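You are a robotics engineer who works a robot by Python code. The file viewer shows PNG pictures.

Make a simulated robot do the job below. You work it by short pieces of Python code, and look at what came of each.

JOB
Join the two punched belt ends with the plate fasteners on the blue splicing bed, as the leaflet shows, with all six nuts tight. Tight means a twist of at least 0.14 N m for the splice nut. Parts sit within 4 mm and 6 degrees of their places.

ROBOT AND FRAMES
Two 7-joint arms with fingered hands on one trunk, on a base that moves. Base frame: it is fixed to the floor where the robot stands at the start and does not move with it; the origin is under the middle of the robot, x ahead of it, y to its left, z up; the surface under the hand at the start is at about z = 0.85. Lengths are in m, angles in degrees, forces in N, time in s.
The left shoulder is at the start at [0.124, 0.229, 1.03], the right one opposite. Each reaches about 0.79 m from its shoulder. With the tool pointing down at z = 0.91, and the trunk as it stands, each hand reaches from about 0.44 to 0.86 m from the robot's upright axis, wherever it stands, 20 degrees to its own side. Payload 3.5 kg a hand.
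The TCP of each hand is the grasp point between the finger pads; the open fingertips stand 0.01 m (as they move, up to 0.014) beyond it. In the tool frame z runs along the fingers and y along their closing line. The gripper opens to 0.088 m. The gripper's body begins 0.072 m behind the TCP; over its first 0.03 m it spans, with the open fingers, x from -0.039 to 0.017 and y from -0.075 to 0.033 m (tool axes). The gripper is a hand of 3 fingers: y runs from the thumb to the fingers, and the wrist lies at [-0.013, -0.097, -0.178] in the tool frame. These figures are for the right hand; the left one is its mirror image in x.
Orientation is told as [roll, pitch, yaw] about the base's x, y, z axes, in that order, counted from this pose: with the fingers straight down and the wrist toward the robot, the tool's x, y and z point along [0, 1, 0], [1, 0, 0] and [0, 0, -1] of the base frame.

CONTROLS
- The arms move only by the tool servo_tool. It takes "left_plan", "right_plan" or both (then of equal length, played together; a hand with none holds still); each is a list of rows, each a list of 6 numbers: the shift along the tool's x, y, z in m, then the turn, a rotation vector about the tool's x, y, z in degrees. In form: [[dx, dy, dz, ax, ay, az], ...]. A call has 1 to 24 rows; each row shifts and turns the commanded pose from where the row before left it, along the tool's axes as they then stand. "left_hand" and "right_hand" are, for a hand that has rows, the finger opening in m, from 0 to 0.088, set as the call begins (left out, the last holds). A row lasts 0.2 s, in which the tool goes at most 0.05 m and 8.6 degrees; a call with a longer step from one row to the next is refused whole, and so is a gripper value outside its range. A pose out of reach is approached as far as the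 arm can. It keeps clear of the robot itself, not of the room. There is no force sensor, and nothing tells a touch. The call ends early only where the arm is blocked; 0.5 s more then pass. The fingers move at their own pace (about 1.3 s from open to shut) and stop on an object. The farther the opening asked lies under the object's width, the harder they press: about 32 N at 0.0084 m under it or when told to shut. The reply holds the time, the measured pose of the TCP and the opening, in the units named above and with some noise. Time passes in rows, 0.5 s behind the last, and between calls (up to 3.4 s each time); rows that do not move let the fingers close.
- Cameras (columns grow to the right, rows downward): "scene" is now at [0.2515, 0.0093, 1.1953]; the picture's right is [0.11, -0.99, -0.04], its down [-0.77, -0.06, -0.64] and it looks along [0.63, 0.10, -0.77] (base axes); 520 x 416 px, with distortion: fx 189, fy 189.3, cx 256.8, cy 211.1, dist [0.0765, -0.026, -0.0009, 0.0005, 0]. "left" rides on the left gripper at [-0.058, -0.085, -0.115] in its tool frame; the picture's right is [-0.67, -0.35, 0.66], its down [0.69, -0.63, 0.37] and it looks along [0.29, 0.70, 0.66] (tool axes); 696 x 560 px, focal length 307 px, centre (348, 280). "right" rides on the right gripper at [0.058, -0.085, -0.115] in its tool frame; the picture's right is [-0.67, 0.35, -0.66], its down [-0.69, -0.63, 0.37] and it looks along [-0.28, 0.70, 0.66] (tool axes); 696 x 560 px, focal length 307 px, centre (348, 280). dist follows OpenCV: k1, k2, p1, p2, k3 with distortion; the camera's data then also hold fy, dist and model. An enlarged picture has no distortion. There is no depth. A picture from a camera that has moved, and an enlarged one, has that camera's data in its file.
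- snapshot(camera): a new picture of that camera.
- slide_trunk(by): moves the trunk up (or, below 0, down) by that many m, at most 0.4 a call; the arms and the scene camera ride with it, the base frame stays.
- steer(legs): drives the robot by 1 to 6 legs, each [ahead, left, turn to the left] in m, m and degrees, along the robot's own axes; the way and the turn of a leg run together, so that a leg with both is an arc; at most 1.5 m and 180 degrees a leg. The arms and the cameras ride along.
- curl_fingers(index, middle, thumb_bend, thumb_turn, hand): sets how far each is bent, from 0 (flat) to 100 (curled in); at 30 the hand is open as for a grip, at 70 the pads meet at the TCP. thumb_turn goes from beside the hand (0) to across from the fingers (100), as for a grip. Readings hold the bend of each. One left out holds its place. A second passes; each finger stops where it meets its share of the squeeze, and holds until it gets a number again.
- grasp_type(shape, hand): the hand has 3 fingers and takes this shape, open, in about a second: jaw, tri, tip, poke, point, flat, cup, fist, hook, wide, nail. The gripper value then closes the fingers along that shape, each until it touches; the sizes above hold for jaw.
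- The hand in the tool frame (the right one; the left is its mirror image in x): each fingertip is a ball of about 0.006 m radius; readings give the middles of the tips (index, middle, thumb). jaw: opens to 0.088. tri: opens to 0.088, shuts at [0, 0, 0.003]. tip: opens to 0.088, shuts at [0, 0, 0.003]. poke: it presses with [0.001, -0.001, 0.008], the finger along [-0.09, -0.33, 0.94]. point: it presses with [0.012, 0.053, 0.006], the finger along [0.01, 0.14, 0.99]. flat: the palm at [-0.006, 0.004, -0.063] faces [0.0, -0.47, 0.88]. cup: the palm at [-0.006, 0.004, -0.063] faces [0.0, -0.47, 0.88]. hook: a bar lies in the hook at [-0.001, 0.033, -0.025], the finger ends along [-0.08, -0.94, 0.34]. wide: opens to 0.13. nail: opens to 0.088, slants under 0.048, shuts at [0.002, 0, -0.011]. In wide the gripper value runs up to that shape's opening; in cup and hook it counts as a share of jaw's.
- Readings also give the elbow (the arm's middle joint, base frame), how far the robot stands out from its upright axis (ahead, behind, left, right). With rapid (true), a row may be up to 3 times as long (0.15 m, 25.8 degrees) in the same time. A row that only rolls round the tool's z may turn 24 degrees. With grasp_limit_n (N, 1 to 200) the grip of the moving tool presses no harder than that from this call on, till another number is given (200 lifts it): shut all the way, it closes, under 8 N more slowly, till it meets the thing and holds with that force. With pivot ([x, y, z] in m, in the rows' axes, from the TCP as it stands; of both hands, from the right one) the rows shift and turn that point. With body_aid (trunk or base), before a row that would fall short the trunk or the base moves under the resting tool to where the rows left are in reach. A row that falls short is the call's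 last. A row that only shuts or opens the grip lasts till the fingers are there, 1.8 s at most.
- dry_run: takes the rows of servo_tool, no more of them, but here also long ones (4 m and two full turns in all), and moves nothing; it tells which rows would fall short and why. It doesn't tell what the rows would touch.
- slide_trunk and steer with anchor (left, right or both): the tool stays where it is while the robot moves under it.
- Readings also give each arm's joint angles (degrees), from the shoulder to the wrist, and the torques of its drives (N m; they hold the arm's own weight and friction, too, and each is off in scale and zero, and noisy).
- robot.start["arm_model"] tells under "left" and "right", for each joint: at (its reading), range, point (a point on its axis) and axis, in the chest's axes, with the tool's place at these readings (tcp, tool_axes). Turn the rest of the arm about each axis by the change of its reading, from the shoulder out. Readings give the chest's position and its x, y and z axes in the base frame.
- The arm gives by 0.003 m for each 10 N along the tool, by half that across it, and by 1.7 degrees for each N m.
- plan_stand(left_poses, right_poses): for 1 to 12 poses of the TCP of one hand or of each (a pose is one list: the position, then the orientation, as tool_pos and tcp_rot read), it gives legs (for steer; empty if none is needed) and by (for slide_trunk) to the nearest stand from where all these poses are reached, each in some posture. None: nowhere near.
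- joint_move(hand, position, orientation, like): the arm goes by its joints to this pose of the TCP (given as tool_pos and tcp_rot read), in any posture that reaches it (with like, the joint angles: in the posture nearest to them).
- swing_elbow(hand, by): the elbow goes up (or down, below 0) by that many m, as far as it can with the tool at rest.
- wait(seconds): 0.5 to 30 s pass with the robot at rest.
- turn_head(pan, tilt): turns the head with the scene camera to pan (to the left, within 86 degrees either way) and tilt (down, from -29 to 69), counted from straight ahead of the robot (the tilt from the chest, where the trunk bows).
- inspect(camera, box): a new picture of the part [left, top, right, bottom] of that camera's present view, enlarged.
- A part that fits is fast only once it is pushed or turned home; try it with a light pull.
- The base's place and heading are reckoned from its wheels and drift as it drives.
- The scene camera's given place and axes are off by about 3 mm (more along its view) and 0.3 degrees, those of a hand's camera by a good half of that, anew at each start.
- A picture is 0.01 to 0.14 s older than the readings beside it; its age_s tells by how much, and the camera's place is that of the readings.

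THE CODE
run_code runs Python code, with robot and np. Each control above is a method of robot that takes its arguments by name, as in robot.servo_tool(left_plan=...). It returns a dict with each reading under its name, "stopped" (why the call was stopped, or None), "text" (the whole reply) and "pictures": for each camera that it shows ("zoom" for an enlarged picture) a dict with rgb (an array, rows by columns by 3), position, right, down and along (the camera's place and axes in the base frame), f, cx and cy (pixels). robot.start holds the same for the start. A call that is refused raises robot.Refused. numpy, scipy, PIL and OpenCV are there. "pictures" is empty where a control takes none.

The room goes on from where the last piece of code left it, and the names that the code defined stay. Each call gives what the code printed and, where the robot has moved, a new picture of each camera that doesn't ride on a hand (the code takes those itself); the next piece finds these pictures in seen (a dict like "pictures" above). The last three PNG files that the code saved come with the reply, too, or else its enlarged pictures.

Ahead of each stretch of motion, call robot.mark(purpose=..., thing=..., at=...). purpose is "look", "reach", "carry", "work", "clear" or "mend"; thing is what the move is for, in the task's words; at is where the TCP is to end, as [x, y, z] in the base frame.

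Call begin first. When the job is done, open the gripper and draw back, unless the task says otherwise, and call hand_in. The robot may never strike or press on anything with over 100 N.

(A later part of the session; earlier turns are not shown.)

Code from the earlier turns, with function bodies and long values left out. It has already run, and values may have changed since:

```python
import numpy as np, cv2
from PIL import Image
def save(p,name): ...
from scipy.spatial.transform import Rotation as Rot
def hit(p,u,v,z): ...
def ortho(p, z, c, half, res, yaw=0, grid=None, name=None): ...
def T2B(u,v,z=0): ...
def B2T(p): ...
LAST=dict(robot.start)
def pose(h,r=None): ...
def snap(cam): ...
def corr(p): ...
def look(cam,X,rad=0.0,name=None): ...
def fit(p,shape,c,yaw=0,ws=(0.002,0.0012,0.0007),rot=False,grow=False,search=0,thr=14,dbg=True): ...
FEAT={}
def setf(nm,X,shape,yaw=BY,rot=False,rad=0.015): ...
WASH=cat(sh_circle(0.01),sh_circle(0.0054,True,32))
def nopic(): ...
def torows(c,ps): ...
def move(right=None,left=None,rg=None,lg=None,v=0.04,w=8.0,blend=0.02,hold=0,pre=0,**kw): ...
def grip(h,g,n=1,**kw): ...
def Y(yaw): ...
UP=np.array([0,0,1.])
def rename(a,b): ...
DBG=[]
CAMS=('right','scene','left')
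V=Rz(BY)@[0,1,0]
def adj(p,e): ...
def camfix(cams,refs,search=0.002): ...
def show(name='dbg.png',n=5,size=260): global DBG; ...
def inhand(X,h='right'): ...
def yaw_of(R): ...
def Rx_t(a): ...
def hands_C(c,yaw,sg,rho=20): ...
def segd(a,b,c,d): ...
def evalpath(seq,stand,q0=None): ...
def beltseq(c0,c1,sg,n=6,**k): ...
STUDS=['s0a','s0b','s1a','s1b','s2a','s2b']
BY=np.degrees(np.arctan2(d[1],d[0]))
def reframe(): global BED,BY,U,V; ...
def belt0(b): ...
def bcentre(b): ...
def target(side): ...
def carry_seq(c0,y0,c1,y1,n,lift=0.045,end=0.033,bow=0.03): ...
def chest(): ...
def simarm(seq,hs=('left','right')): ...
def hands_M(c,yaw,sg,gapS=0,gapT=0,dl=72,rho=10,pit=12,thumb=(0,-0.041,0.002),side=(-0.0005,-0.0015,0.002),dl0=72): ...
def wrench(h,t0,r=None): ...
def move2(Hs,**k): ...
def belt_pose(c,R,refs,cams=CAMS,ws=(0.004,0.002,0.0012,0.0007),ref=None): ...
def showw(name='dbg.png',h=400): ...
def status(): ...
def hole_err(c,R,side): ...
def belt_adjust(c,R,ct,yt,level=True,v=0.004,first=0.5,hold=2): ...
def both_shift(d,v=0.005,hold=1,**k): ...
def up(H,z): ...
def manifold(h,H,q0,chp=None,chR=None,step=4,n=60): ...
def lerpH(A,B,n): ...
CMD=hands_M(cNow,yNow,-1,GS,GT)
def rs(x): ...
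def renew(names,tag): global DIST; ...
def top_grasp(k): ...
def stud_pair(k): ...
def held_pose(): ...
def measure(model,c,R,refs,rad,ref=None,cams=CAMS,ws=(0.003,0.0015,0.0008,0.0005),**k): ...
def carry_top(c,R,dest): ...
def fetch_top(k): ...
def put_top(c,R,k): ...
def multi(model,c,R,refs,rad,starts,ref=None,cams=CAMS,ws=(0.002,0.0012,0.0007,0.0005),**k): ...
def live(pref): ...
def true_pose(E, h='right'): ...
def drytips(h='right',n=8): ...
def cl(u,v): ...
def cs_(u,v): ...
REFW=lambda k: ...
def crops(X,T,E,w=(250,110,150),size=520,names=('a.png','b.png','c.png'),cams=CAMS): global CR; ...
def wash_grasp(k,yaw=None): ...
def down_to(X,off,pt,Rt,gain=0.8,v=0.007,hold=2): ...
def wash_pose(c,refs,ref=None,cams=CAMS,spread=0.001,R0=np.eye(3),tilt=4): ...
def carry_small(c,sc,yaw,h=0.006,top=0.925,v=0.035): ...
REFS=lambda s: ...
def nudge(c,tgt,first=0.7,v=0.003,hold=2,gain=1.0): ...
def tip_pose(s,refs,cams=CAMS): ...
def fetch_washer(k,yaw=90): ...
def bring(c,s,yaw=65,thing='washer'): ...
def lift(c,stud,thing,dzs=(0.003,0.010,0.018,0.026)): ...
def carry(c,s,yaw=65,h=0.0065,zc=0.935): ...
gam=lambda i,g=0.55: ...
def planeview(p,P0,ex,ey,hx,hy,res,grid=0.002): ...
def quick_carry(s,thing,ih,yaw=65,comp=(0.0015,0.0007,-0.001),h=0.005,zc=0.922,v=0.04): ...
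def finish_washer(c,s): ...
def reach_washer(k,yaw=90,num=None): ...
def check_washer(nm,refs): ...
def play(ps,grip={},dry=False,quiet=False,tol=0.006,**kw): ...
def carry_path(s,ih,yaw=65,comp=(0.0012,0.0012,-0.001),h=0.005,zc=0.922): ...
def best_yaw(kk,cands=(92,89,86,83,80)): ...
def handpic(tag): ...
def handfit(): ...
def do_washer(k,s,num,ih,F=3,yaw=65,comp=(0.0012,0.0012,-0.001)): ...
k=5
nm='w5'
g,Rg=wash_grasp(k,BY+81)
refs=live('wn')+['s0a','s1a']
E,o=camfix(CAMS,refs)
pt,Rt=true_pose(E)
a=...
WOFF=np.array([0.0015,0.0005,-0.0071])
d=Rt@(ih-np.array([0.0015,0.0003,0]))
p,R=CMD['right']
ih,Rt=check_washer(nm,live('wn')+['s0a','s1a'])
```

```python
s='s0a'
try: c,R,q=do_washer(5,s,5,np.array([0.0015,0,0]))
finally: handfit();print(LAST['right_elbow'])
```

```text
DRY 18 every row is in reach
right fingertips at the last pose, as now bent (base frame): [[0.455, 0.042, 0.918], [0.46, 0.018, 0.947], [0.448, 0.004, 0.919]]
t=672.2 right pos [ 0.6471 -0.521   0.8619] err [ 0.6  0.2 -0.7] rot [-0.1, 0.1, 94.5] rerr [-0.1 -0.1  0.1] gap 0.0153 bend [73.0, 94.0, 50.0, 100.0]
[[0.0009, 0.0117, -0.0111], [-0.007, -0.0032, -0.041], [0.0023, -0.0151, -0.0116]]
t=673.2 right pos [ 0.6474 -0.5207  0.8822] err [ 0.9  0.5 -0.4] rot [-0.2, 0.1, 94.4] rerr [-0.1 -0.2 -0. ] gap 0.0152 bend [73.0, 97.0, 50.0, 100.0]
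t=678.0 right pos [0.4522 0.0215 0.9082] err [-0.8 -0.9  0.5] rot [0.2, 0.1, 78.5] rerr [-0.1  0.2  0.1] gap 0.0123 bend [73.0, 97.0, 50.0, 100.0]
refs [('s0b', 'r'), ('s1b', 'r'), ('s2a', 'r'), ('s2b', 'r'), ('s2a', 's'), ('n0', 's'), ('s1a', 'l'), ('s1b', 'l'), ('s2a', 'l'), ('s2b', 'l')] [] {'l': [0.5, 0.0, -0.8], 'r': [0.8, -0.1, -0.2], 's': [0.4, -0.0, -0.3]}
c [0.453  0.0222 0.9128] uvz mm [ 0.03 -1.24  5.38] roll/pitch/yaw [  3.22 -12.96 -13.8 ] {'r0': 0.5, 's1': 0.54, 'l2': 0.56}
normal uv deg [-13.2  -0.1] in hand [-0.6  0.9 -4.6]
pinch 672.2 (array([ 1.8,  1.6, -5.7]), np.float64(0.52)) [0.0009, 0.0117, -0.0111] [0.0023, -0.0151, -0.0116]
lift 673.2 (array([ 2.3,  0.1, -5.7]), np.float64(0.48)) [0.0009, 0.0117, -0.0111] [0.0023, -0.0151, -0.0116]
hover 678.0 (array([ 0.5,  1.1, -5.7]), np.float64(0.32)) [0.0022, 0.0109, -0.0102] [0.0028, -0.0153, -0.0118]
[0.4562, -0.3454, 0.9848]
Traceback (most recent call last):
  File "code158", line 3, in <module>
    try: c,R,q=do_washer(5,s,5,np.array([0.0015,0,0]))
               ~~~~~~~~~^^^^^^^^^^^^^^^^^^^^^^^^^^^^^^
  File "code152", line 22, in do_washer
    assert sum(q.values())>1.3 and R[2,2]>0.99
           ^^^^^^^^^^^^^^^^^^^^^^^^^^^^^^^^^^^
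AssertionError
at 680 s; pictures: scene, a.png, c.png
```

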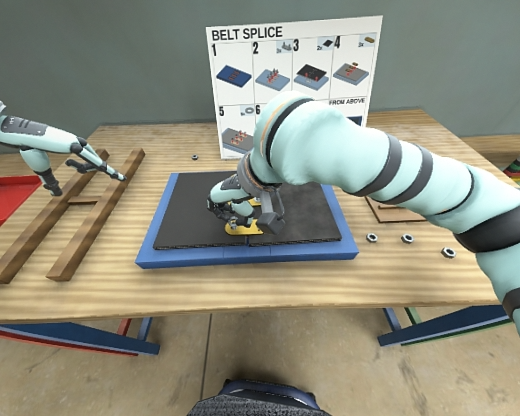

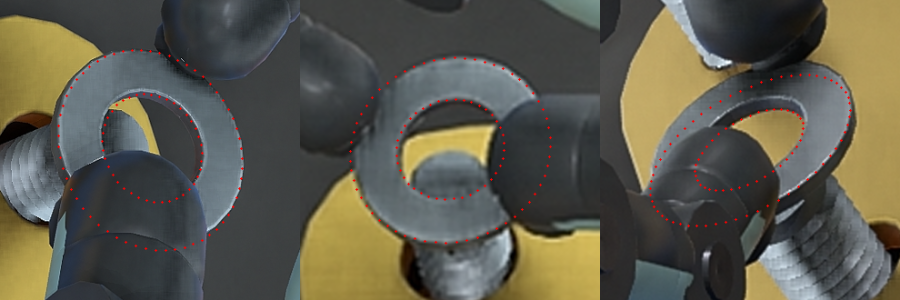

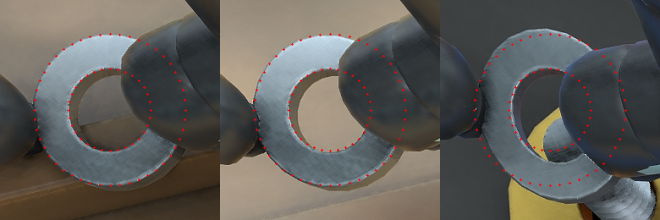

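```python
FULL={}
c,R,q=wash_pose(FEAT[s]['X']+0.005*UP-0.001*V,REFS(s),ref=FEAT[s]['X'],R0=Rot.from_rotvec(np.radians(-16)*V).as_matrix(),tilt=12);show('a.png',n=3,size=300)
assert sum(q.values())>1.5 and R[2,2]>0.92
nudge(c,FEAT[s]['X']-0.002*UP,first=0.85,v=0.004,hold=1)
c,R,q=wash_pose(FEAT[s]['X']-0.002*UP,REFS(s),ref=FEAT[s]['X'],R0=Rot.from_rotvec(np.radians(-10)*V).as_matrix(),tilt=12);show('b.png',n=3,size=300)
```

```text
refs [('s0b', 'r'), ('s1b', 'r'), ('s2a', 'r'), ('s2b', 'r'), ('n0', 's'), ('s1a', 'l'), ('s1b', 'l'), ('s2a', 'l'), ('s2b', 'l')] [] {'l': [0.6, -0.0, -0.7], 'r': [0.9, -0.0, -0.2], 's': [0.0, 0.1, -0.0]}
c [0.4522 0.0221 0.9136] uvz mm [-0.7  -1.23  6.23] roll/pitch/yaw [ -1.67 -14.36 -12.53] {'r0': 0.5, 's1': 0.7, 'l2': 0.56}
normal uv deg [-13.5   4.7] in hand [ 0.1  0.6 -5.4]
t=687.3 right pos [0.4524 0.0246 0.8991] err [-1.   0.8 -0.4] rot [0.2, 0.1, 78.5] rerr [-0.1  0.2  0.1] gap 0.0122 bend [73.0, 97.0, 50.0, 100.0]
refs [('s0b', 'r'), ('s1b', 'r'), ('s2a', 'r'), ('s2b', 'r'), ('s2a', 's'), ('n0', 's'), ('s1a', 'l'), ('s1b', 'l'), ('s2a', 'l'), ('s2b', 'l')] [] {'l': [0.5, 0.0, -0.7], 'r': [0.5, 0.1, 0.1], 's': [0.3, -0.0, -0.3]}
c [0.4536 0.0233 0.9047] uvz mm [ 0.87 -0.34 -2.69] roll/pitch/yaw [  1.1   0.7 -13.5] {'r0': 0.46, 's1': 0.7, 'l2': 0.56}
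normal uv deg [ 0.4 -1.2] in hand [-1.4 -1.  -5.6]
at 689 s; pictures: scene, a.png, b.png
```

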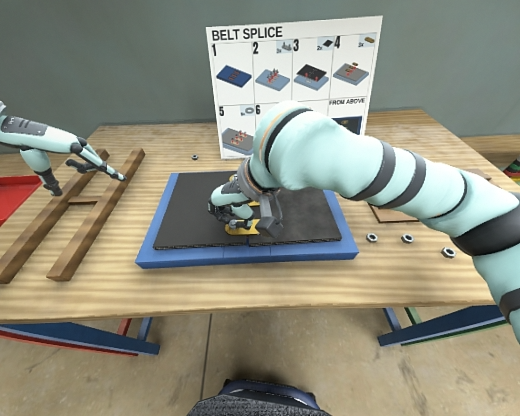

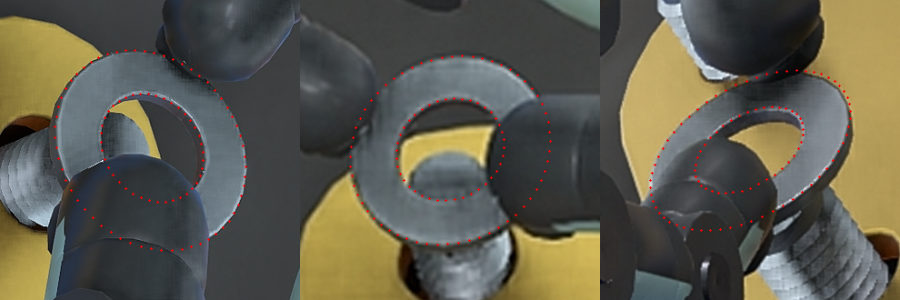

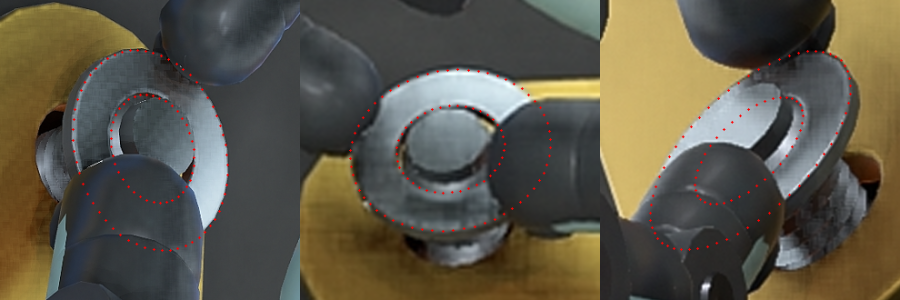

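```python
c,R,q=finish_washer(c,s)
assert c[2]-FEAT[s]['X'][2]<-0.0095
p,R=CMD['right'];WOFF=np.array([0.0015,0.0,-0.0074])
for yaw in (-80,-85,-90):
    g,Rg=wash_grasp(0,BY+yaw);Rm=Y(BY+(yaw+65)/2)
    for s_,y2 in (('s0b',-50),('s0b',-40)):
        W=[(np.r_[p[:2],0.926],R),(np.r_[(g[:2]+p[:2])/2,0.926],Rm),(np.r_[g[:2],0.915],Rg),(g,Rg),(np.r_[g[:2],0.915],Rg),(FEAT[s_]['X']+0.008*UP,Y(BY+y2)),(FEAT[s_]['X']-0.015*UP,Y(BY+y2))]
        print(yaw,y2,end=' ');move(right=W,v=0.04,w=7,blend=0.02,dry=True)
```

```text
t=692.0 right pos [0.4533 0.0232 0.8923] err [ 0.8 -0.7 -1.8] rot [0.2, 0.1, 78.5] rerr [-0.1  0.2  0.1] gap 0.0122 bend [73.0, 97.0, 50.0, 100.0]
t=693.3 right pos [0.4531 0.0243 0.8933] err [ 0.6  0.4 -0.8] rot [0.2, 0.1, 78.5] rerr [-0.1  0.2  0.1] gap 0.0302 bend [67.0, 93.0, 47.0, 100.0]
refs [('s0b', 'r'), ('s1b', 'r'), ('s2b', 'r'), ('s2a', 's'), ('n0', 's'), ('s0b', 'l'), ('s1a', 'l'), ('s1b', 'l'), ('s2a', 'l'), ('s2b', 'l')] [] {'l': [0.5, 0.1, -0.7], 'r': [1.5, 0.6, 0.3], 's': [0.3, -0.1, -0.3]}
c [0.4527 0.0239 0.8974] uvz mm [ 0.2   0.46 -9.97] roll/pitch/yaw [  0.54   0.61 -13.42] {'r0': 0.48, 's1': 0.7, 'l2': 0.83}
normal uv deg [ 0.5 -0.7] in hand [ 0.3 -0.4 -4.1]
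-80 -50 DRY 34 every row is in reach
right fingertips at the last pose, as now bent (base frame): [[0.481, -0.037, 0.902], [0.457, -0.029, 0.932], [0.446, -0.011, 0.904]]
-80 -40 DRY 34 every row is in reach
right fingertips at the last pose, as now bent (base frame): [[0.482, -0.033, 0.902], [0.457, -0.03, 0.932], [0.444, -0.014, 0.904]]
-85 -50 DRY 34 every row is in reach
right fingertips at the last pose, as now bent (base frame): [[0.481, -0.037, 0.902], [0.457, -0.029, 0.932], [0.446, -0.011, 0.904]]
-85 -40 DRY 34 every row is in reach
right fingertips at the last pose, as now bent (base frame): [[0.483, -0.033, 0.902], [0.458, -0.03, 0.932], [0.444, -0.014, 0.904]]
-90 -50 DRY 35 every row is in reach
right fingertips at the last pose, as now bent (base frame): [[0.481, -0.037, 0.902], [0.457, -0.029, 0.932], [0.447, -0.011, 0.904]]
-90 -40 DRY 35 every row is in reach
right fingertips at the last pose, as now bent (base frame): [[0.483, -0.034, 0.902], [0.458, -0.03, 0.932], [0.444, -0.014, 0.904]]
at 698 s; pictures: scene, a.png
```

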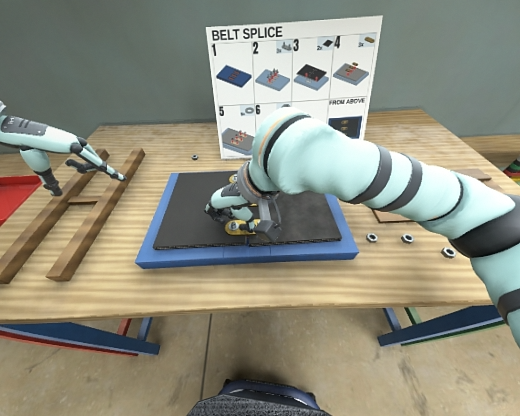

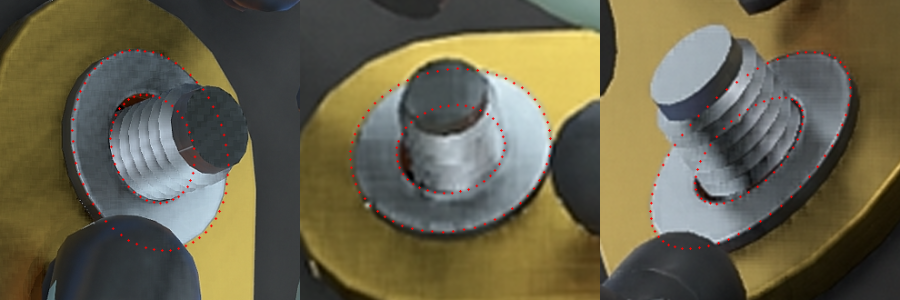

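```python
k=0;nm='w0';WOFF=np.array([0.0010,-0.001,-0.0074]);yaw=-89
g,Rg=wash_grasp(0,BY+yaw);p,R=CMD['right'];Rm=Y(BY+(yaw+65)/2)
robot.mark(purpose='reach',thing='washer 6',at=g.tolist())
move(right=[(np.r_[p[:2],0.928],R),(np.r_[(g[:2]+p[:2])/2,0.930],Rm),(np.r_[g[:2],0.912],Rg),(g+0.016*UP,Rg)],v=0.04,w=8,blend=0.02,hold=2)
refs=live('n')+STUDS
E,o=camfix(CAMS,refs);pt,Rt=true_pose(E)
c,R,q=wash_pose(FEAT[nm]['X'],refs,ref=FEAT[nm]['X'],tilt=0.05);show('a.png',size=300)
print('true in hand',Rt.T@(c-pt)*1e3,LAST['right_fingertips'],LAST['right_elbow'],LAST['right_joint angles'])
p=adj(look('right',c,0.045),E['right']);ortho(p,0.8576,c[:2],(0.035,0.05),0.00015,BY,0.01,'b.png')
```

```text
t=704.0 right pos [ 0.6018 -0.2936  0.8682] err [ 0.1  0.8 -0. ] rot [-0.2, 0.0, -75.4] rerr [-0.1  0.2  0.2] gap 0.0306 bend [66.0, 93.0, 47.0, 100.0]
refs [('n0', 's'), ('n1', 's'), ('n2', 's'), ('n3', 's'), ('s0a', 's'), ('s0b', 's'), ('s1a', 's'), ('s1b', 's'), ('s2a', 's'), ('s2b', 's'), ('n1', 'l'), ('s0a', 'l'), ('s0b', 'l'), ('s1a', 'l'), ('s1b', 'l'), ('s2a', 'l'), ('s2b', 'l')] [('s2a', 'scene', 0.28)] {'l': [0.4, 0.5, -1.2], 's': [-0.1, 0.2, -0.3]}
refs [('n0', 's'), ('n1', 's'), ('n2', 's'), ('n3', 's'), ('s0a', 's'), ('s0b', 's'), ('s1a', 's'), ('s1b', 's'), ('s2a', 's'), ('s2b', 's'), ('n1', 'l'), ('s0a', 'l'), ('s0b', 'l'), ('s1a', 'l'), ('s1b', 'l'), ('s2a', 'l'), ('s2b', 'l')] [('s2a', 'scene', 0.29)] {'l': [0.4, 0.5, -1.1], 's': [-0.1, 0.2, -0.4]}
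c [ 0.6026 -0.2934  0.8597] uvz mm [ 0.1  -0.27  0.08] roll/pitch/yaw [  0.15   0.02 -13.43] {'r0': 0.3, 's1': 0.76, 'l2': 0.87}
normal uv deg [-0.  -0.2] in hand [0.8 0.  8.5]
true in hand [0.8042 0.0368 8.5175] [[0.0009, 0.0207, -0.0103], [-0.0069, -0.0026, -0.0392], [0.0009, -0.0217, -0.0119]] [0.3994, -0.4043, 1.183] [141.0, 53.6, -126.5, 98.7, 131.0, -104.1, 172.8]
at 711 s; pictures: scene, a.png, b.png
```

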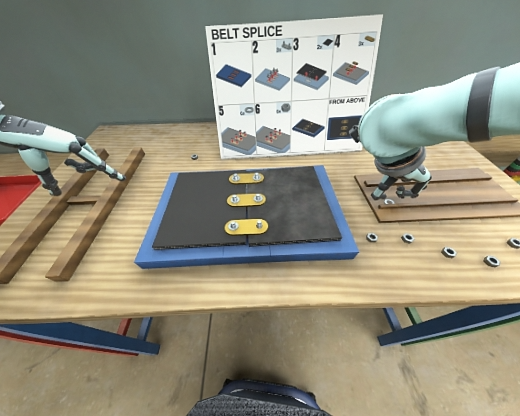

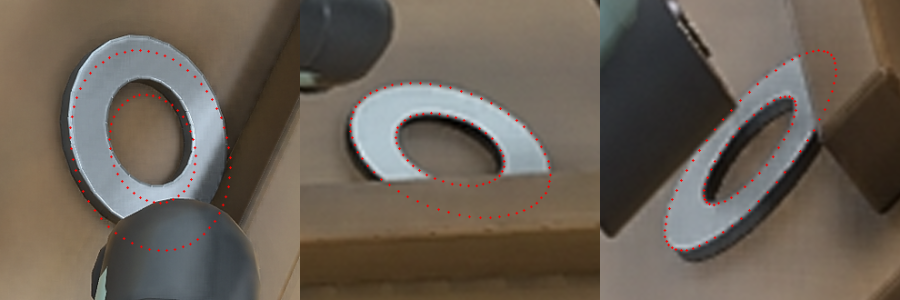

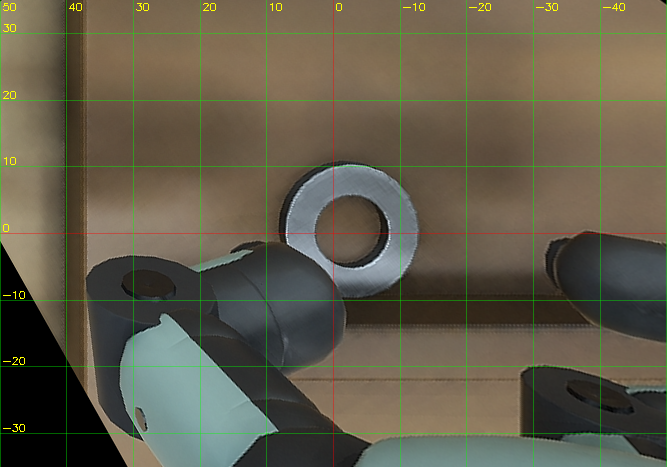

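```python
def ih_right(X,shape=WASH,**k):
    pp=look('right',X,0.02);f=fit(pp,shape,X,search=0.004,**k);p,R=pose('right');print('right cam in hand',(R.T@(f['c']-p)*1e3).round(2),'q %.2f'%f['q']);return R.T@(f['c']-p),f
ih,f=ih_right(c);p_,R_=pose('right')
d=R_@(ih-WOFF);p,R=CMD['right']
move(right=[(p+d*[0.85,0.85,0.5],R),(p+d*[0.85,0.85,1],R)],v=0.005,blend=0.002,hold=2)
ih,f=ih_right(c);print(LAST['right_fingertips']);show('b.png')
ims=[look(c_,c,0.03) for c_ in CAMS[:2]]
Image.fromarray(np.hstack([cv2.resize(i['rgb'],(560,450)) for i in ims if i is not None])).save('a.png')
```

```text
right cam in hand [1.95 1.26 8.51] q 0.70
t=714.5 right pos [ 0.6042 -0.296   0.8531] err [1.3 0.1 0.8] rot [-0.2, -0.1, -75.4] rerr [-0.1  0.2  0.2] gap 0.0308 bend [67.0, 93.0, 47.0, 100.0]
right cam in hand [-1.59 -1.32 -6.58] q 0.66
[[0.0004, 0.0218, -0.0115], [-0.0069, -0.0026, -0.0392], [0.0009, -0.0217, -0.0119]]
at 715 s; pictures: scene, b.png, a.png
```

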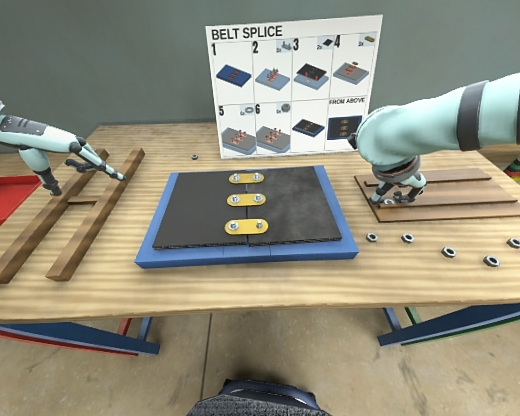

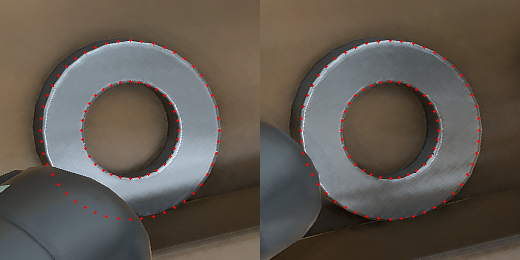

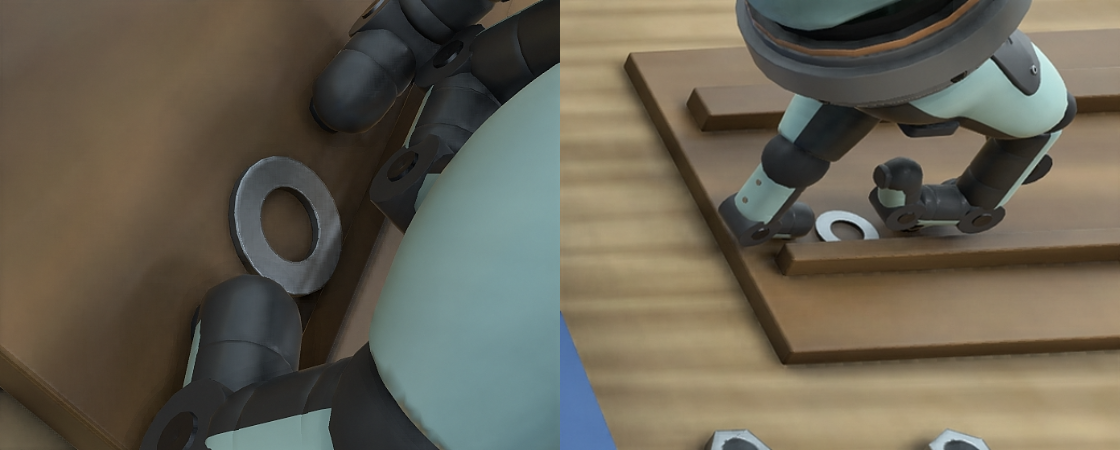

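```python
p_,R_=pose('right');d=R_@(ih-np.array([0.0009,-0.001,0]));d[2]=0;p,R=CMD['right']
move(right=[(p+d*0.85,R)],v=0.002,hold=2)
ih,f=ih_right(c);print(LAST['right_fingertips']);show('b.png')
```

```text
t=717.7 right pos [ 0.6013 -0.2957  0.8536] err [0.5 0.6 1.3] rot [-0.1, -0.1, -75.3] rerr [-0.1  0.1  0.3] gap 0.0309 bend [67.0, 93.0, 47.0, 100.0]
right cam in hand [ 1.75 -0.6  -6.08] q 0.71
[[0.0004, 0.0218, -0.0115], [-0.0069, -0.0026, -0.0392], [0.0009, -0.0217, -0.0119]]
at 718 s; pictures: scene, b.png
```

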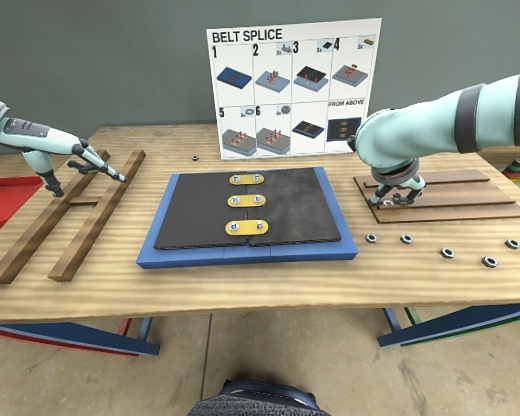

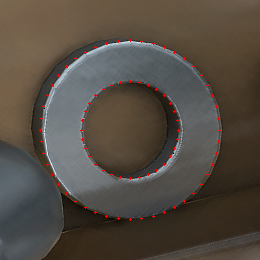

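```python
_cp=carry_path
def carry_path(s,ih,yaw=65,comp=(0.0012,0.0012,-0.001),h=0.005,zc=0.922):
    W=_cp(s,ih,yaw,comp,h,zc);ym=(yaw_of(W[1][1])+yaw_of(W[2][1]))/2
    return W[:2]+[((W[1][0]+W[2][0])/2,Y(ym))]+W[2:]
s='s0b'
try: c,R,q=do_washer(0,s,6,np.array([0.0017,0,0]),yaw=55)
finally: handfit();print(LAST['right_elbow'])
```

```text
DRY 30 every row is in reach
right fingertips at the last pose, as now bent (base frame): [[0.471, -0.007, 0.918], [0.47, -0.032, 0.947], [0.455, -0.047, 0.919]]
t=721.1 right pos [ 0.6016 -0.2969  0.8525] err [ 0.8 -0.6  0.2] rot [0.0, 0.0, -75.4] rerr [0.  0.  0.2] gap 0.0150 bend [73.0, 94.0, 50.0, 100.0]
[[0.0025, 0.0121, -0.0115], [-0.0069, -0.0026, -0.0392], [0.0024, -0.0159, -0.0118]]
t=722.1 right pos [ 0.6006 -0.2949  0.8724] err [-0.2  1.4  0.1] rot [-0.1, 0.1, -75.4] rerr [0.1 0.1 0.2] gap 0.0140 bend [73.0, 97.0, 50.0, 100.0]
t=729.2 right pos [ 0.4654 -0.0265  0.9068] err [ 1.1  0.2 -0.9] rot [0.2, -0.1, 68.6] rerr [0.2 0.1 0.2] gap 0.0000 bend [76.0, 97.0, 52.0, 100.0]
pinch 721.1 (array([ 1.4, -1.6, -5.7]), np.float64(0.36)) [0.0025, 0.0121, -0.0115] [0.0024, -0.0159, -0.0118]
lift 722.1 (array([ 2.1, -1.4, -5.7]), np.float64(0.36)) [0.0016, 0.0119, -0.0102] [0.0024, -0.0157, -0.0116]
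hover 729.2 (array([ 0.8, -1.9, -5.7]), np.float64(0.21)) [0.0025, 0.002, -0.0115] [0.0017, -0.0066, -0.0116]
[0.4179, -0.4003, 1.154]
Traceback (most recent call last):
  File "code164", line 7, in <module>
    try: c,R,q=do_washer(0,s,6,np.array([0.0017,0,0]),yaw=55)
               ~~~~~~~~~^^^^^^^^^^^^^^^^^^^^^^^^^^^^^^^^^^^^^
  File "code152", line 20, in do_washer
    assert LAST['right_finger_gap']>0.007,'lost'
           ^^^^^^^^^^^^^^^^^^^^^^^^^^^^^^
AssertionError: lost
at 729 s; pictures: scene, c.png
```

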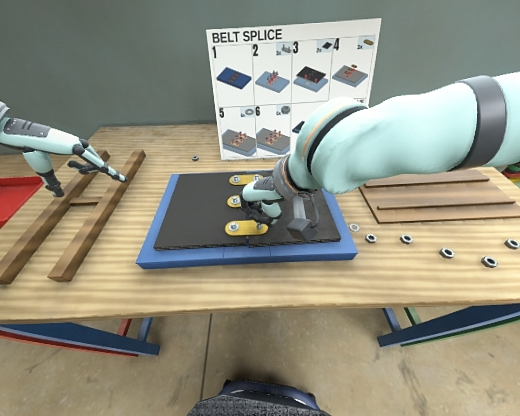

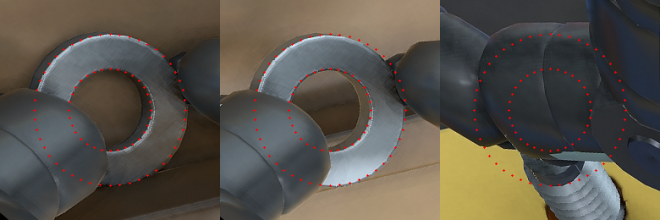

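```python
FULL={}
E,o=camfix(('scene',),live('n')+['s0a','s1a','s2a'])
ps=adj(corr(snap('scene')),E['scene']);Xw=hit(ps,353.5,227.5,0.852);print(Xw,B2T(Xw))
p=adj(look('scene',Xw,0.06),E['scene']);save(p,'a.png')
f=fit(adj(look('scene',Xw,0.02),E['scene']),WASH,Xw,search=0.005);print(f,B2T(f['c']));DBG.clear()
ortho(p,0.850,f['c'][:2],(0.06,0.07),0.0002,BY,0.01,'b.png')
```

```text
refs [('n0', 's'), ('n1', 's'), ('n2', 's'), ('n3', 's'), ('s0a', 's'), ('s1a', 's'), ('s2a', 's')] [] {'s': [0.1, 0.3, -0.3]}
[ 0.5269 -0.216   0.852 ] [-0.0523 -0.2264]
{'c': array([ 0.5278, -0.2182,  0.852 ]), 'yaw': 0, 'g': 0.0, 'q': np.float64(0.9125), 'rms': 0.00013314995371578914} [-0.052  -0.2288]
at 732 s; pictures: a.png, b.png
```

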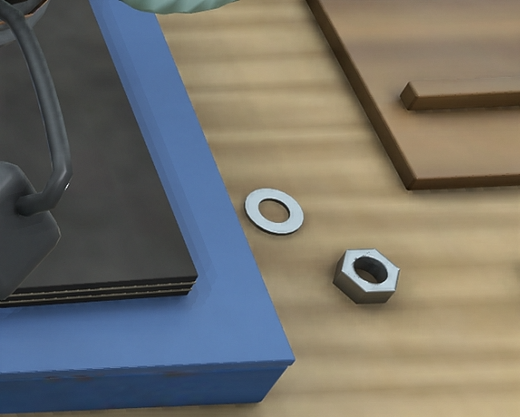

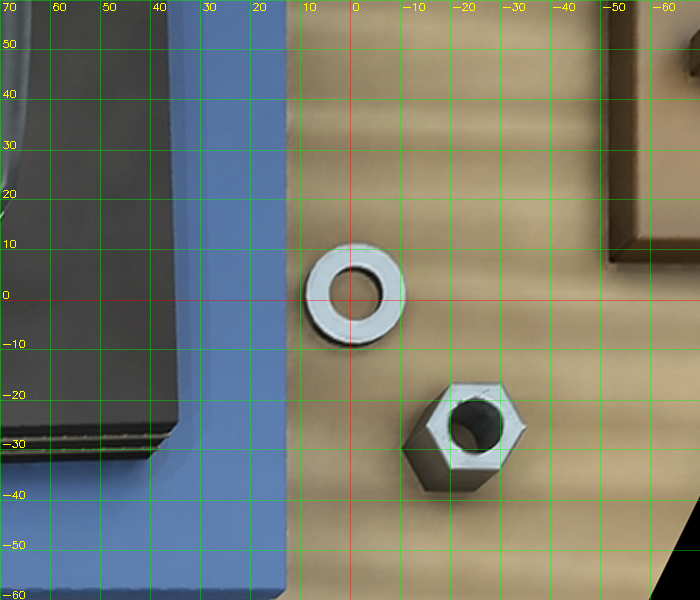

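```python
rename('w0','o2_w0');FEAT['o2_w0']['gone']=True
setf('w0',f['c'],WASH,rad=0.012);FEAT['w0']['gone']=True
k=0;nm='w0';WOFF=np.array([0.0012,-0.001,-0.0074]);yaw=-3
g,Rg=wash_grasp(0,BY+yaw);p,R=CMD['right']
robot.mark(purpose='mend',thing='washer 6',at=g.tolist())
W=[(np.r_[p[:2],0.924],R),(np.r_[g[:2],0.920],Rg),(g+0.014*UP,Rg)]
assert 'every row' in move(right=W,v=0.04,w=8,blend=0.02,dry=True)['text']
move(right=W,rg=0.030,v=0.035,w=8,blend=0.02,hold=2)
refs=live('n')+STUDS
E,o=camfix(CAMS,refs);pt,Rt=true_pose(E)
c,R,q=wash_pose(FEAT[nm]['X'],refs,ref=FEAT[nm]['X'],tilt=0.05);show('a.png',size=300)
print('true in hand',Rt.T@(c-pt)*1e3,LAST['right_fingertips'],LAST['right_elbow'],LAST['right_joint angles'])
ih,f=ih_right(c);DBG.clear();save(snap('right'),'b.png')
```

```text
DRY 11 every row is in reach
right fingertips at the last pose, as now bent (base frame): [[0.531, -0.216, 0.869], [0.528, -0.226, 0.902], [0.522, -0.218, 0.87]]
t=735.1 right pos [ 0.5285 -0.2198  0.8591] err [-0.5 -0.6  0.5] rot [0.0, 0.1, 10.8] rerr [-0.   0.1  0.4] gap 0.0295 bend [67.0, 93.0, 48.0, 100.0]
refs [('n1', 's'), ('n2', 's'), ('n3', 's'), ('s0a', 's'), ('s0b', 's'), ('s1a', 's'), ('s1b', 's'), ('s2a', 's'), ('s2b', 's'), ('s0a', 'l'), ('s0b', 'l'), ('s1a', 'l'), ('s1b', 'l'), ('s2a', 'l'), ('s2b', 'l')] [] {'l': [0.3, 0.2, -0.8], 's': [-0.1, 0.3, -0.5]}
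refs [('n1', 'r'), ('n1', 's'), ('n2', 's'), ('n3', 's'), ('s0a', 's'), ('s0b', 's'), ('s1a', 's'), ('s1b', 's'), ('s2a', 's'), ('s2b', 's'), ('s0a', 'l'), ('s0b', 'l'), ('s1a', 'l'), ('s1b', 'l'), ('s2a', 'l'), ('s2b', 'l')] [] {'l': [0.3, 0.2, -0.8], 'r': [0.2, 0.1, 0.1], 's': [-0.1, 0.3, -0.4]}
c [ 0.5287 -0.2189  0.8504] uvz mm [ 0.74 -0.87 -1.57] roll/pitch/yaw [  0.04   0.03 -13.43] {'r0': 0.8, 's1': 0.49, 'l2': 0.01}
normal uv deg [ 0.  -0.1] in hand [0.8 0.4 8.7]
true in hand [0.8305 0.353  8.6712] [[0.0017, 0.0212, -0.0107], [-0.007, -0.0028, -0.0386], [0.001, -0.0216, -0.0109]] [0.3652, -0.5049, 1.1554] [134.5, 75.0, -112.9, 132.8, 81.0, -68.4, 109.7]
right cam in hand [0.83 0.02 8.67] q 0.76
at 742 s; pictures: scene, a.png, b.png
```

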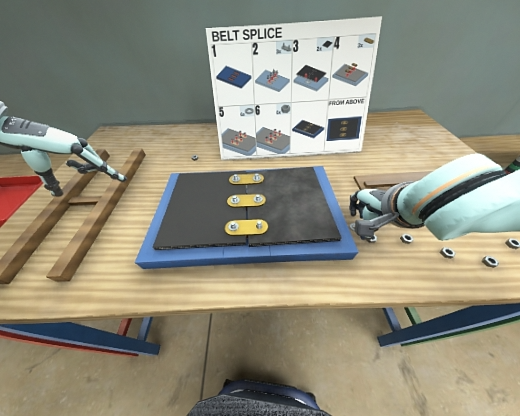

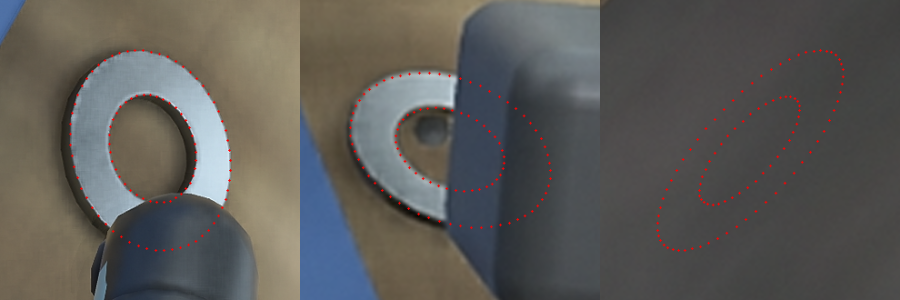

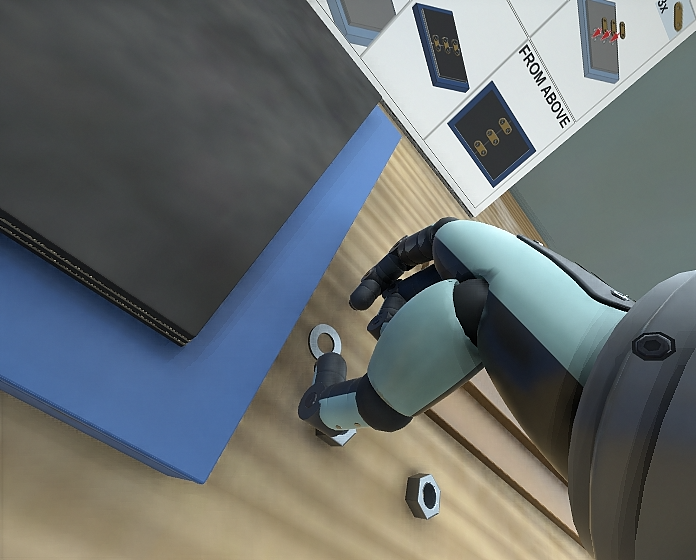

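```python
X=np.r_[c[:2],0.8514];ih,f=ih_right(X);DBG.clear();p_,R_=pose('right')
d=R_@(ih-WOFF);p,R=CMD['right']
move(right=[(p+d*[0.8,0.8,0.5],R),(p+d*[0.8,0.8,1],R)],v=0.005,blend=0.002,hold=2)
ih,f=ih_right(X);print(LAST['right_fingertips']);DBG.clear()
ims=[look(c_,X,0.04) for c_ in CAMS[:2]]
Image.fromarray(np.hstack([cv2.resize(i['rgb'],(560,450)) for i in ims if i is not None])).save('a.png')
```

```text
right cam in hand [ 1.25 -0.69  7.7 ] q 0.74
t=746.0 right pos [ 0.5294 -0.219   0.8443] err [0.2 0.2 0.8] rot [0.1, -0.1, 10.7] rerr [ 0.1 -0.1  0.3] gap 0.0300 bend [68.0, 93.0, 48.0, 100.0]
right cam in hand [-0.06 -1.18 -7.1 ] q 0.79
[[0.001, 0.0193, -0.0108], [-0.007, -0.0028, -0.0386], [0.0009, -0.0218, -0.0118]]
at 746 s; pictures: scene, a.png
```

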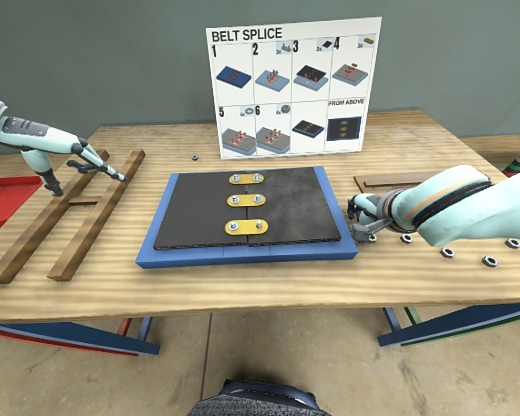

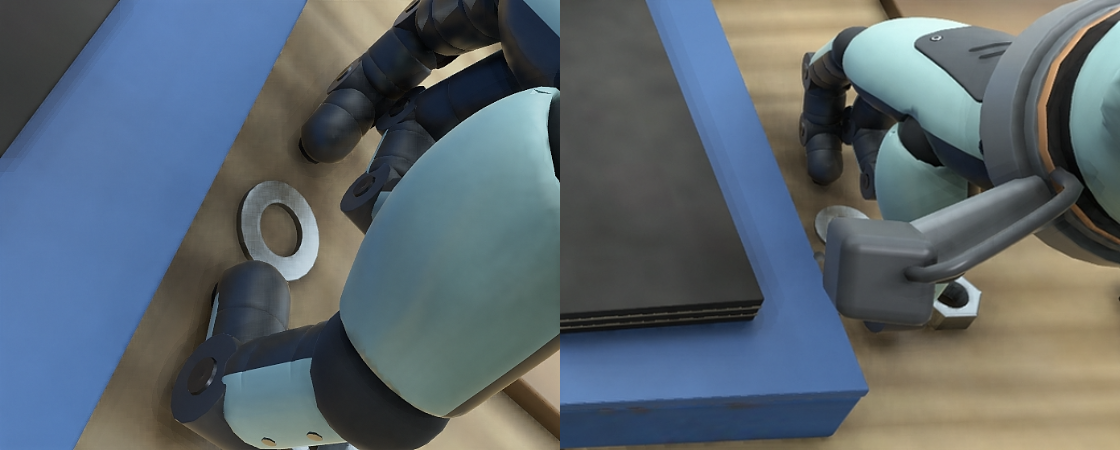

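```python
p_,R_=pose('right');d=R_@np.array([-0.0009,0,0.0004]);p,R=CMD['right']
move(right=[(p+d,R)],v=0.002,hold=2)
ih,f=ih_right(X);DBG.clear();print(LAST['right_fingertips'])
assert -0.0005<ih[0]<0.0025
s='s0b';sc=FEAT[s]['X'];R2=Y(BY+15);g2=sc+0.005*UP-R2@np.array([0.0015,-0.001,-0.0057])-np.array([0.001,0.0008,-0.0005])
p0,R0=CMD['right'];W=[(np.r_[p0[:2],0.905],R0),(np.r_[p0[:2]+0.2*(g2-p0)[:2],0.914],R0),(np.r_[g2[:2],0.915],R2),(g2,R2)]
assert 'every row' in move(right=W,v=0.022,w=4,blend=0.012,dry=True)['text']
try:
    grip('right',0.0,grasp_limit_n=3);print(LAST['right_fingertips']);handpic('pinch')
    assert 0.009<LAST['right_finger_gap']<0.0215
    robot.mark(purpose='carry',thing='washer 6',at=(sc-0.004*UP).tolist())
    play({'right':[(p0+dz*UP,R0) for dz in (0.003,0.009,0.017)]});handpic('lift')
    assert LAST['right_finger_gap']>0.009,'empty'
    move(right=W,v=0.022,w=4,blend=0.012,hold=1);handpic('hover')
    assert LAST['right_finger_gap']>0.007,'lost'
    c,R,q=wash_pose(sc+0.005*UP,REFS(s),ref=sc,tilt=8);show('a.png',n=3,size=300)
    assert sum(q.values())>1.0 and R[2,2]>0.96
    nudge(c,sc-0.002*UP,first=0.85,v=0.004,hold=1);handpic('on')
    c,R,q=wash_pose(sc-0.002*UP,REFS(s),ref=sc);show('b.png',n=3,size=300)
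finally: handfit()
```

```text
t=748.9 right pos [ 0.5291 -0.2195  0.8448] err [-0.2  0.5  1.7] rot [0.1, -0.3, 10.8] rerr [ 0.2 -0.3  0.4] gap 0.0302 bend [66.0, 93.0, 49.0, 100.0]
right cam in hand [ 0.93 -2.82 -6.61] q 0.78
[[0.0004, 0.0207, -0.0113], [-0.007, -0.0028, -0.0386], [0.0022, -0.0216, -0.012]]
DRY 15 every row is in reach
right fingertips at the last pose, as now bent (base frame): [[0.482, -0.016, 0.918], [0.465, -0.035, 0.946], [0.444, -0.036, 0.919]]
t=750.3 right pos [ 0.53   -0.2198  0.8458] err [0.7 0.2 2.7] rot [0.0, 0.0, 10.6] rerr [0.  0.  0.2] gap 0.0149 bend [73.0, 93.0, 50.0, 100.0]
[[0.0024, 0.0121, -0.0105], [-0.007, -0.0028, -0.0386], [0.0018, -0.0151, -0.011]]
t=751.4 right pos [ 0.53   -0.2203  0.86  ] err [ 0.7 -0.3 -0.1] rot [0.1, 0.1, 10.7] rerr [0.1 0.1 0.3] gap 0.0131 bend [73.0, 97.0, 50.0, 100.0]
t=754.9 right pos [ 0.465  -0.0277  0.9066] err [ 0.7 -0.7 -0.6] rot [0.0, -0.1, 28.5] rerr [ 0.  -0.1  0.1] gap 0.0130 bend [73.0, 97.0, 50.0, 100.0]
refs [('s0a', 'r'), ('s1a', 'r'), ('s2a', 'r'), ('s0a', 's'), ('s1a', 's'), ('s2a', 's'), ('n0', 's'), ('s0a', 'l'), ('s1a', 'l'), ('s1b', 'l'), ('s2a', 'l'), ('s2b', 'l')] [] {'l': [0.4, 0.1, -0.8], 'r': [1.0, 0.7, 0.4], 's': [-0.0, 0.4, -0.3]}
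c [ 0.462  -0.024   0.9122] uvz mm [-1.37  1.66  4.85] roll/pitch/yaw [ -0.47  -0.32 -13.42] {'r0': 0.55, 's1': 0.24, 'l2': 0.77}
normal uv deg [-0.2  0.5] in hand [ 4.7 -0.9 -5.6]
t=760.1 right pos [ 0.4663 -0.0288  0.9008] err [ 0.3 -0.5  0.5] rot [0.0, -0.1, 28.3] rerr [ 0.  -0.1 -0.1] gap 0.0130 bend [73.0, 97.0, 50.0, 100.0]
refs [('s0a', 'r'), ('s1a', 'r'), ('s2a', 'r'), ('s0a', 's'), ('s1a', 's'), ('s2a', 's'), ('n0', 's'), ('s0a', 'l'), ('s1a', 'l'), ('s1b', 'l'), ('s2a', 'l'), ('s2b', 'l')] [] {'l': [0.3, 0.1, -0.8], 'r': [0.6, -0.6, -0.3], 's': [-0.0, 0.4, -0.3]}
c [ 0.464  -0.0252  0.9062] uvz mm [ 0.27  0.09 -1.15] roll/pitch/yaw [ -0.65  -0.35 -13.43] {'r0': 0.54, 's1': 0.22, 'l2': 0.81}
normal uv deg [-0.2  0.7] in hand [ 4.3 -0.3 -5.4]
pinch 750.3 (array([ 2.3, -2.4, -5.7]), np.float64(0.56)) [0.0024, 0.0121, -0.0105] [0.0018, -0.0151, -0.011]
lift 751.4 (array([ 5.2,  0.4, -5.7]), np.float64(0.34)) [0.0018, 0.011, -0.0104] [0.0018, -0.0151, -0.011]
hover 754.9 (array([ 4.9, -2.5, -5.7]), np.float64(0.42)) [0.0018, 0.011, -0.0104] [0.0018, -0.0151, -0.011]
on 760.1 (array([ 5.4, -0.3, -5.7]), np.float64(0.42)) [0.0018, 0.011, -0.0104] [0.0018, -0.0151, -0.011]
at 762 s; pictures: scene, a.png, b.png, c.png
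```

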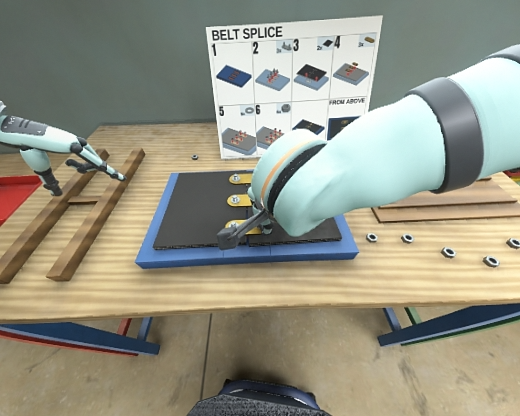

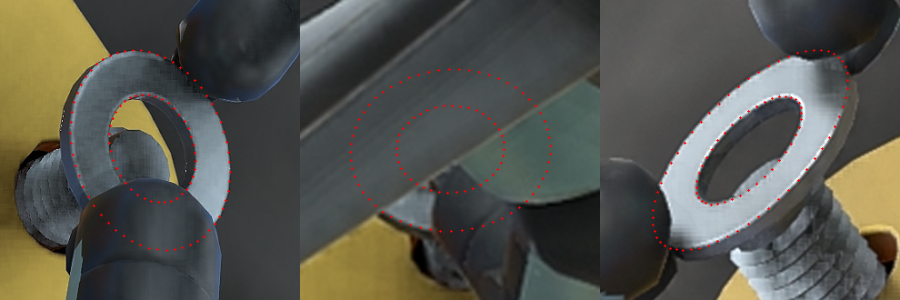

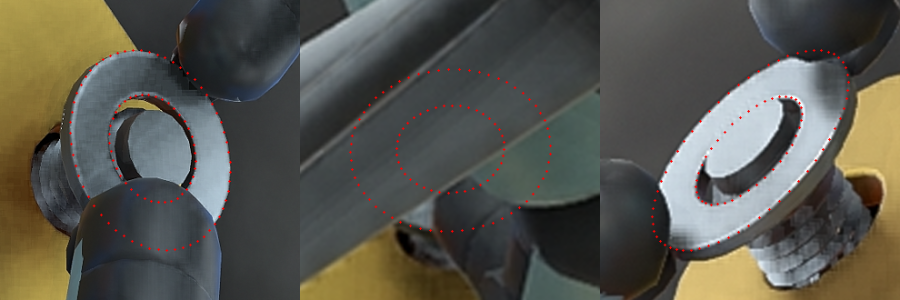

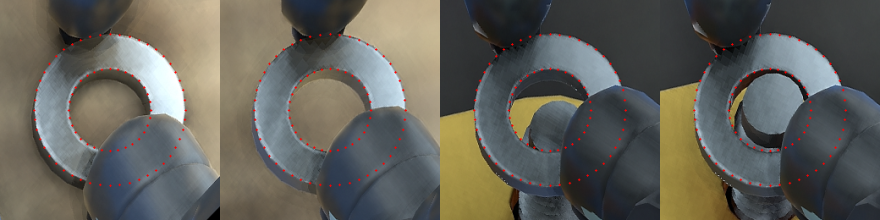

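```python
c,R,q=finish_washer(c,s)
FULL={};p=look('left',T2B(0,0,0.9),0.11);save(p,'b.png')
```

```text
t=765.0 right pos [ 0.4663 -0.0281  0.8934] err [ 0.5  0.3 -0.1] rot [0.0, -0.1, 28.5] rerr [ 0.  -0.1  0.1] gap 0.0130 bend [73.0, 97.0, 50.0, 100.0]
t=766.2 right pos [ 0.4662 -0.0281  0.8935] err [0.4 0.3 0. ] rot [0.0, -0.1, 28.4] rerr [ 0.  -0.1 -0. ] gap 0.0291 bend [66.0, 93.0, 48.0, 100.0]
refs [('s0a', 'r'), ('s1a', 'r'), ('s0a', 's'), ('s1a', 's'), ('s2a', 's'), ('n0', 's'), ('s0a', 'l'), ('s1a', 'l'), ('s1b', 'l'), ('s2a', 'l'), ('s2b', 'l')] [] {'l': [0.4, 0.1, -0.8], 'r': [0.8, 0.1, 1.0], 's': [0.1, 0.4, -0.2]}
c [ 0.4643 -0.0255  0.8973] uvz mm [  0.5   -0.28 -10.07] roll/pitch/yaw [  1.3    0.86 -13.42] {'r0': 0.72, 's1': 0.19, 'l2': 0.9}
normal uv deg [ 0.5 -1.5] in hand [ 3.2 -0.4 -3.8]
at 770 s; pictures: scene, a.png, b.png
```

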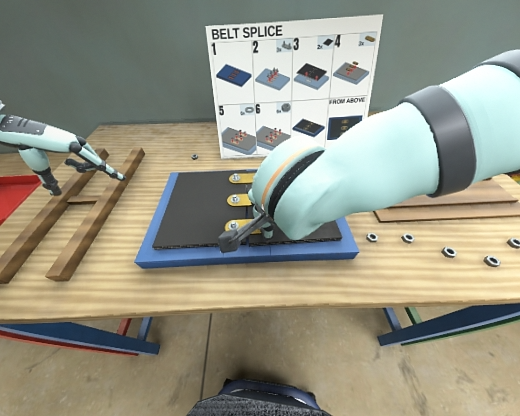

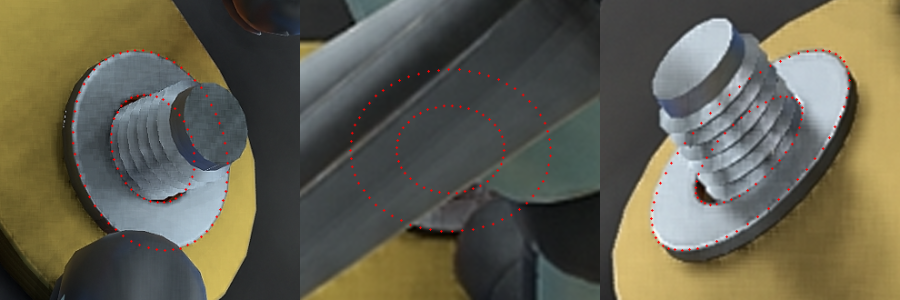

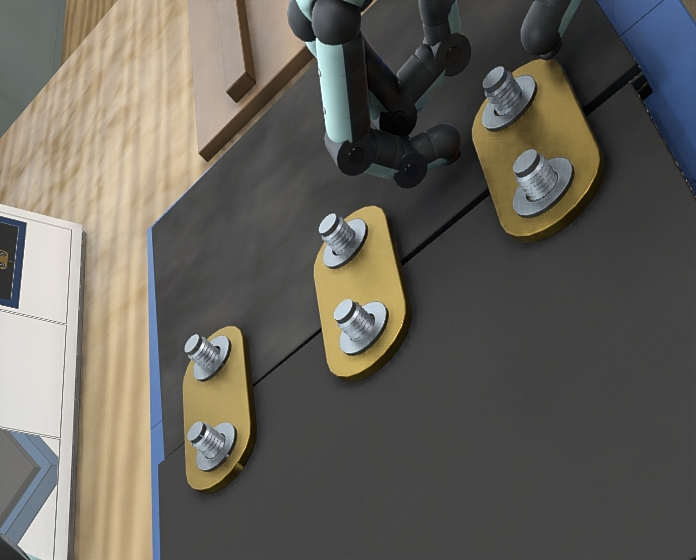

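```python
print({k:FEAT['n0'][k] for k in ('X','yaw','rot','rad')},np.linalg.norm(FEAT['n0']['shape'][0],axis=1).round(4)[::6])
def dry_yaws(X,yaws,z0=0.93):
    p,R=CMD['right'];ps=[(np.r_[p[:2],z0],R),(np.r_[X[:2],z0],R)]+[(X,Y(BY+y)) for y in yaws]
    return robot.dry_run(right_plan=torows(CMD['right'],ps))['text'].split('\n')[0]
for s_ in STUDS:
    X=FEAT[s_]['X'].copy()
    print(s_,dry_yaws(X,[60,90,100,105,110,115,120,125,130,135,140])[:150])
    print('   ',dry_yaws(X,[60,90,30,0,-30,-40,-45,-50,-55,-60,-65,-70,-75,-80])[:150])
nopic()
```

```text
{'X': array([ 0.5031, -0.2444,  0.858 ]), 'yaw': np.float64(11.68490362487196), 'rot': [0], 'rad': 0.015} [0.0091 0.0087 0.0083 0.0084 0.0091 0.0087 0.0083 0.0084]
s0a every row is in reach
    right hand would fall short: row 13, 14, 15, 16 (row 13: the arm would meet the robot's body; short by 0.0 m and 4.0 degrees; the last pose is in reac
s0b every row is in reach
    right hand would fall short: row 15, 16 (row 15: the arm would meet the robot's body; short by 0.0 m and 7.0 degrees; another posture of the arm reach
s1a every row is in reach
    right hand would fall short: row 12, 13, 14, 15, 16 (row 12: the arm would meet the robot's body; short by 0.0 m and 5.0 degrees; no clear posture rea
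s1b every row is in reach
    right hand would fall short: row 16 (row 16: the arm would meet the robot's body; short by 0.0 m and 5.0 degrees; another posture of the arm reaches t
s2a right hand would fall short: row 8, 9, 10, 11, 12, 13 (row 8: the arm is stretched; short by 0.0 m and 4.0 degrees; no clear posture reaches the last 
    right hand would fall short: row 12, 13, 14, 15, 16 (row 12: the arm would meet the robot's body; short by 0.0 m and 7.0 degrees; no clear posture rea
s2b right hand would fall short: row 10, 11, 12, 13 (row 10: the arm is stretched; short by 0.001 m and 5.0 degrees; no clear posture reaches the last pos
    right hand would fall short: row 15, 16 (row 15: the arm would meet the robot's body; short by 0.0 m and 7.0 degrees; no clear posture reaches the las
at 773 s; pictures: scene, none.png
```

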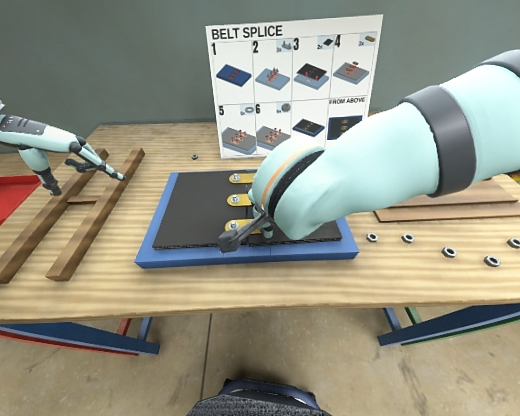

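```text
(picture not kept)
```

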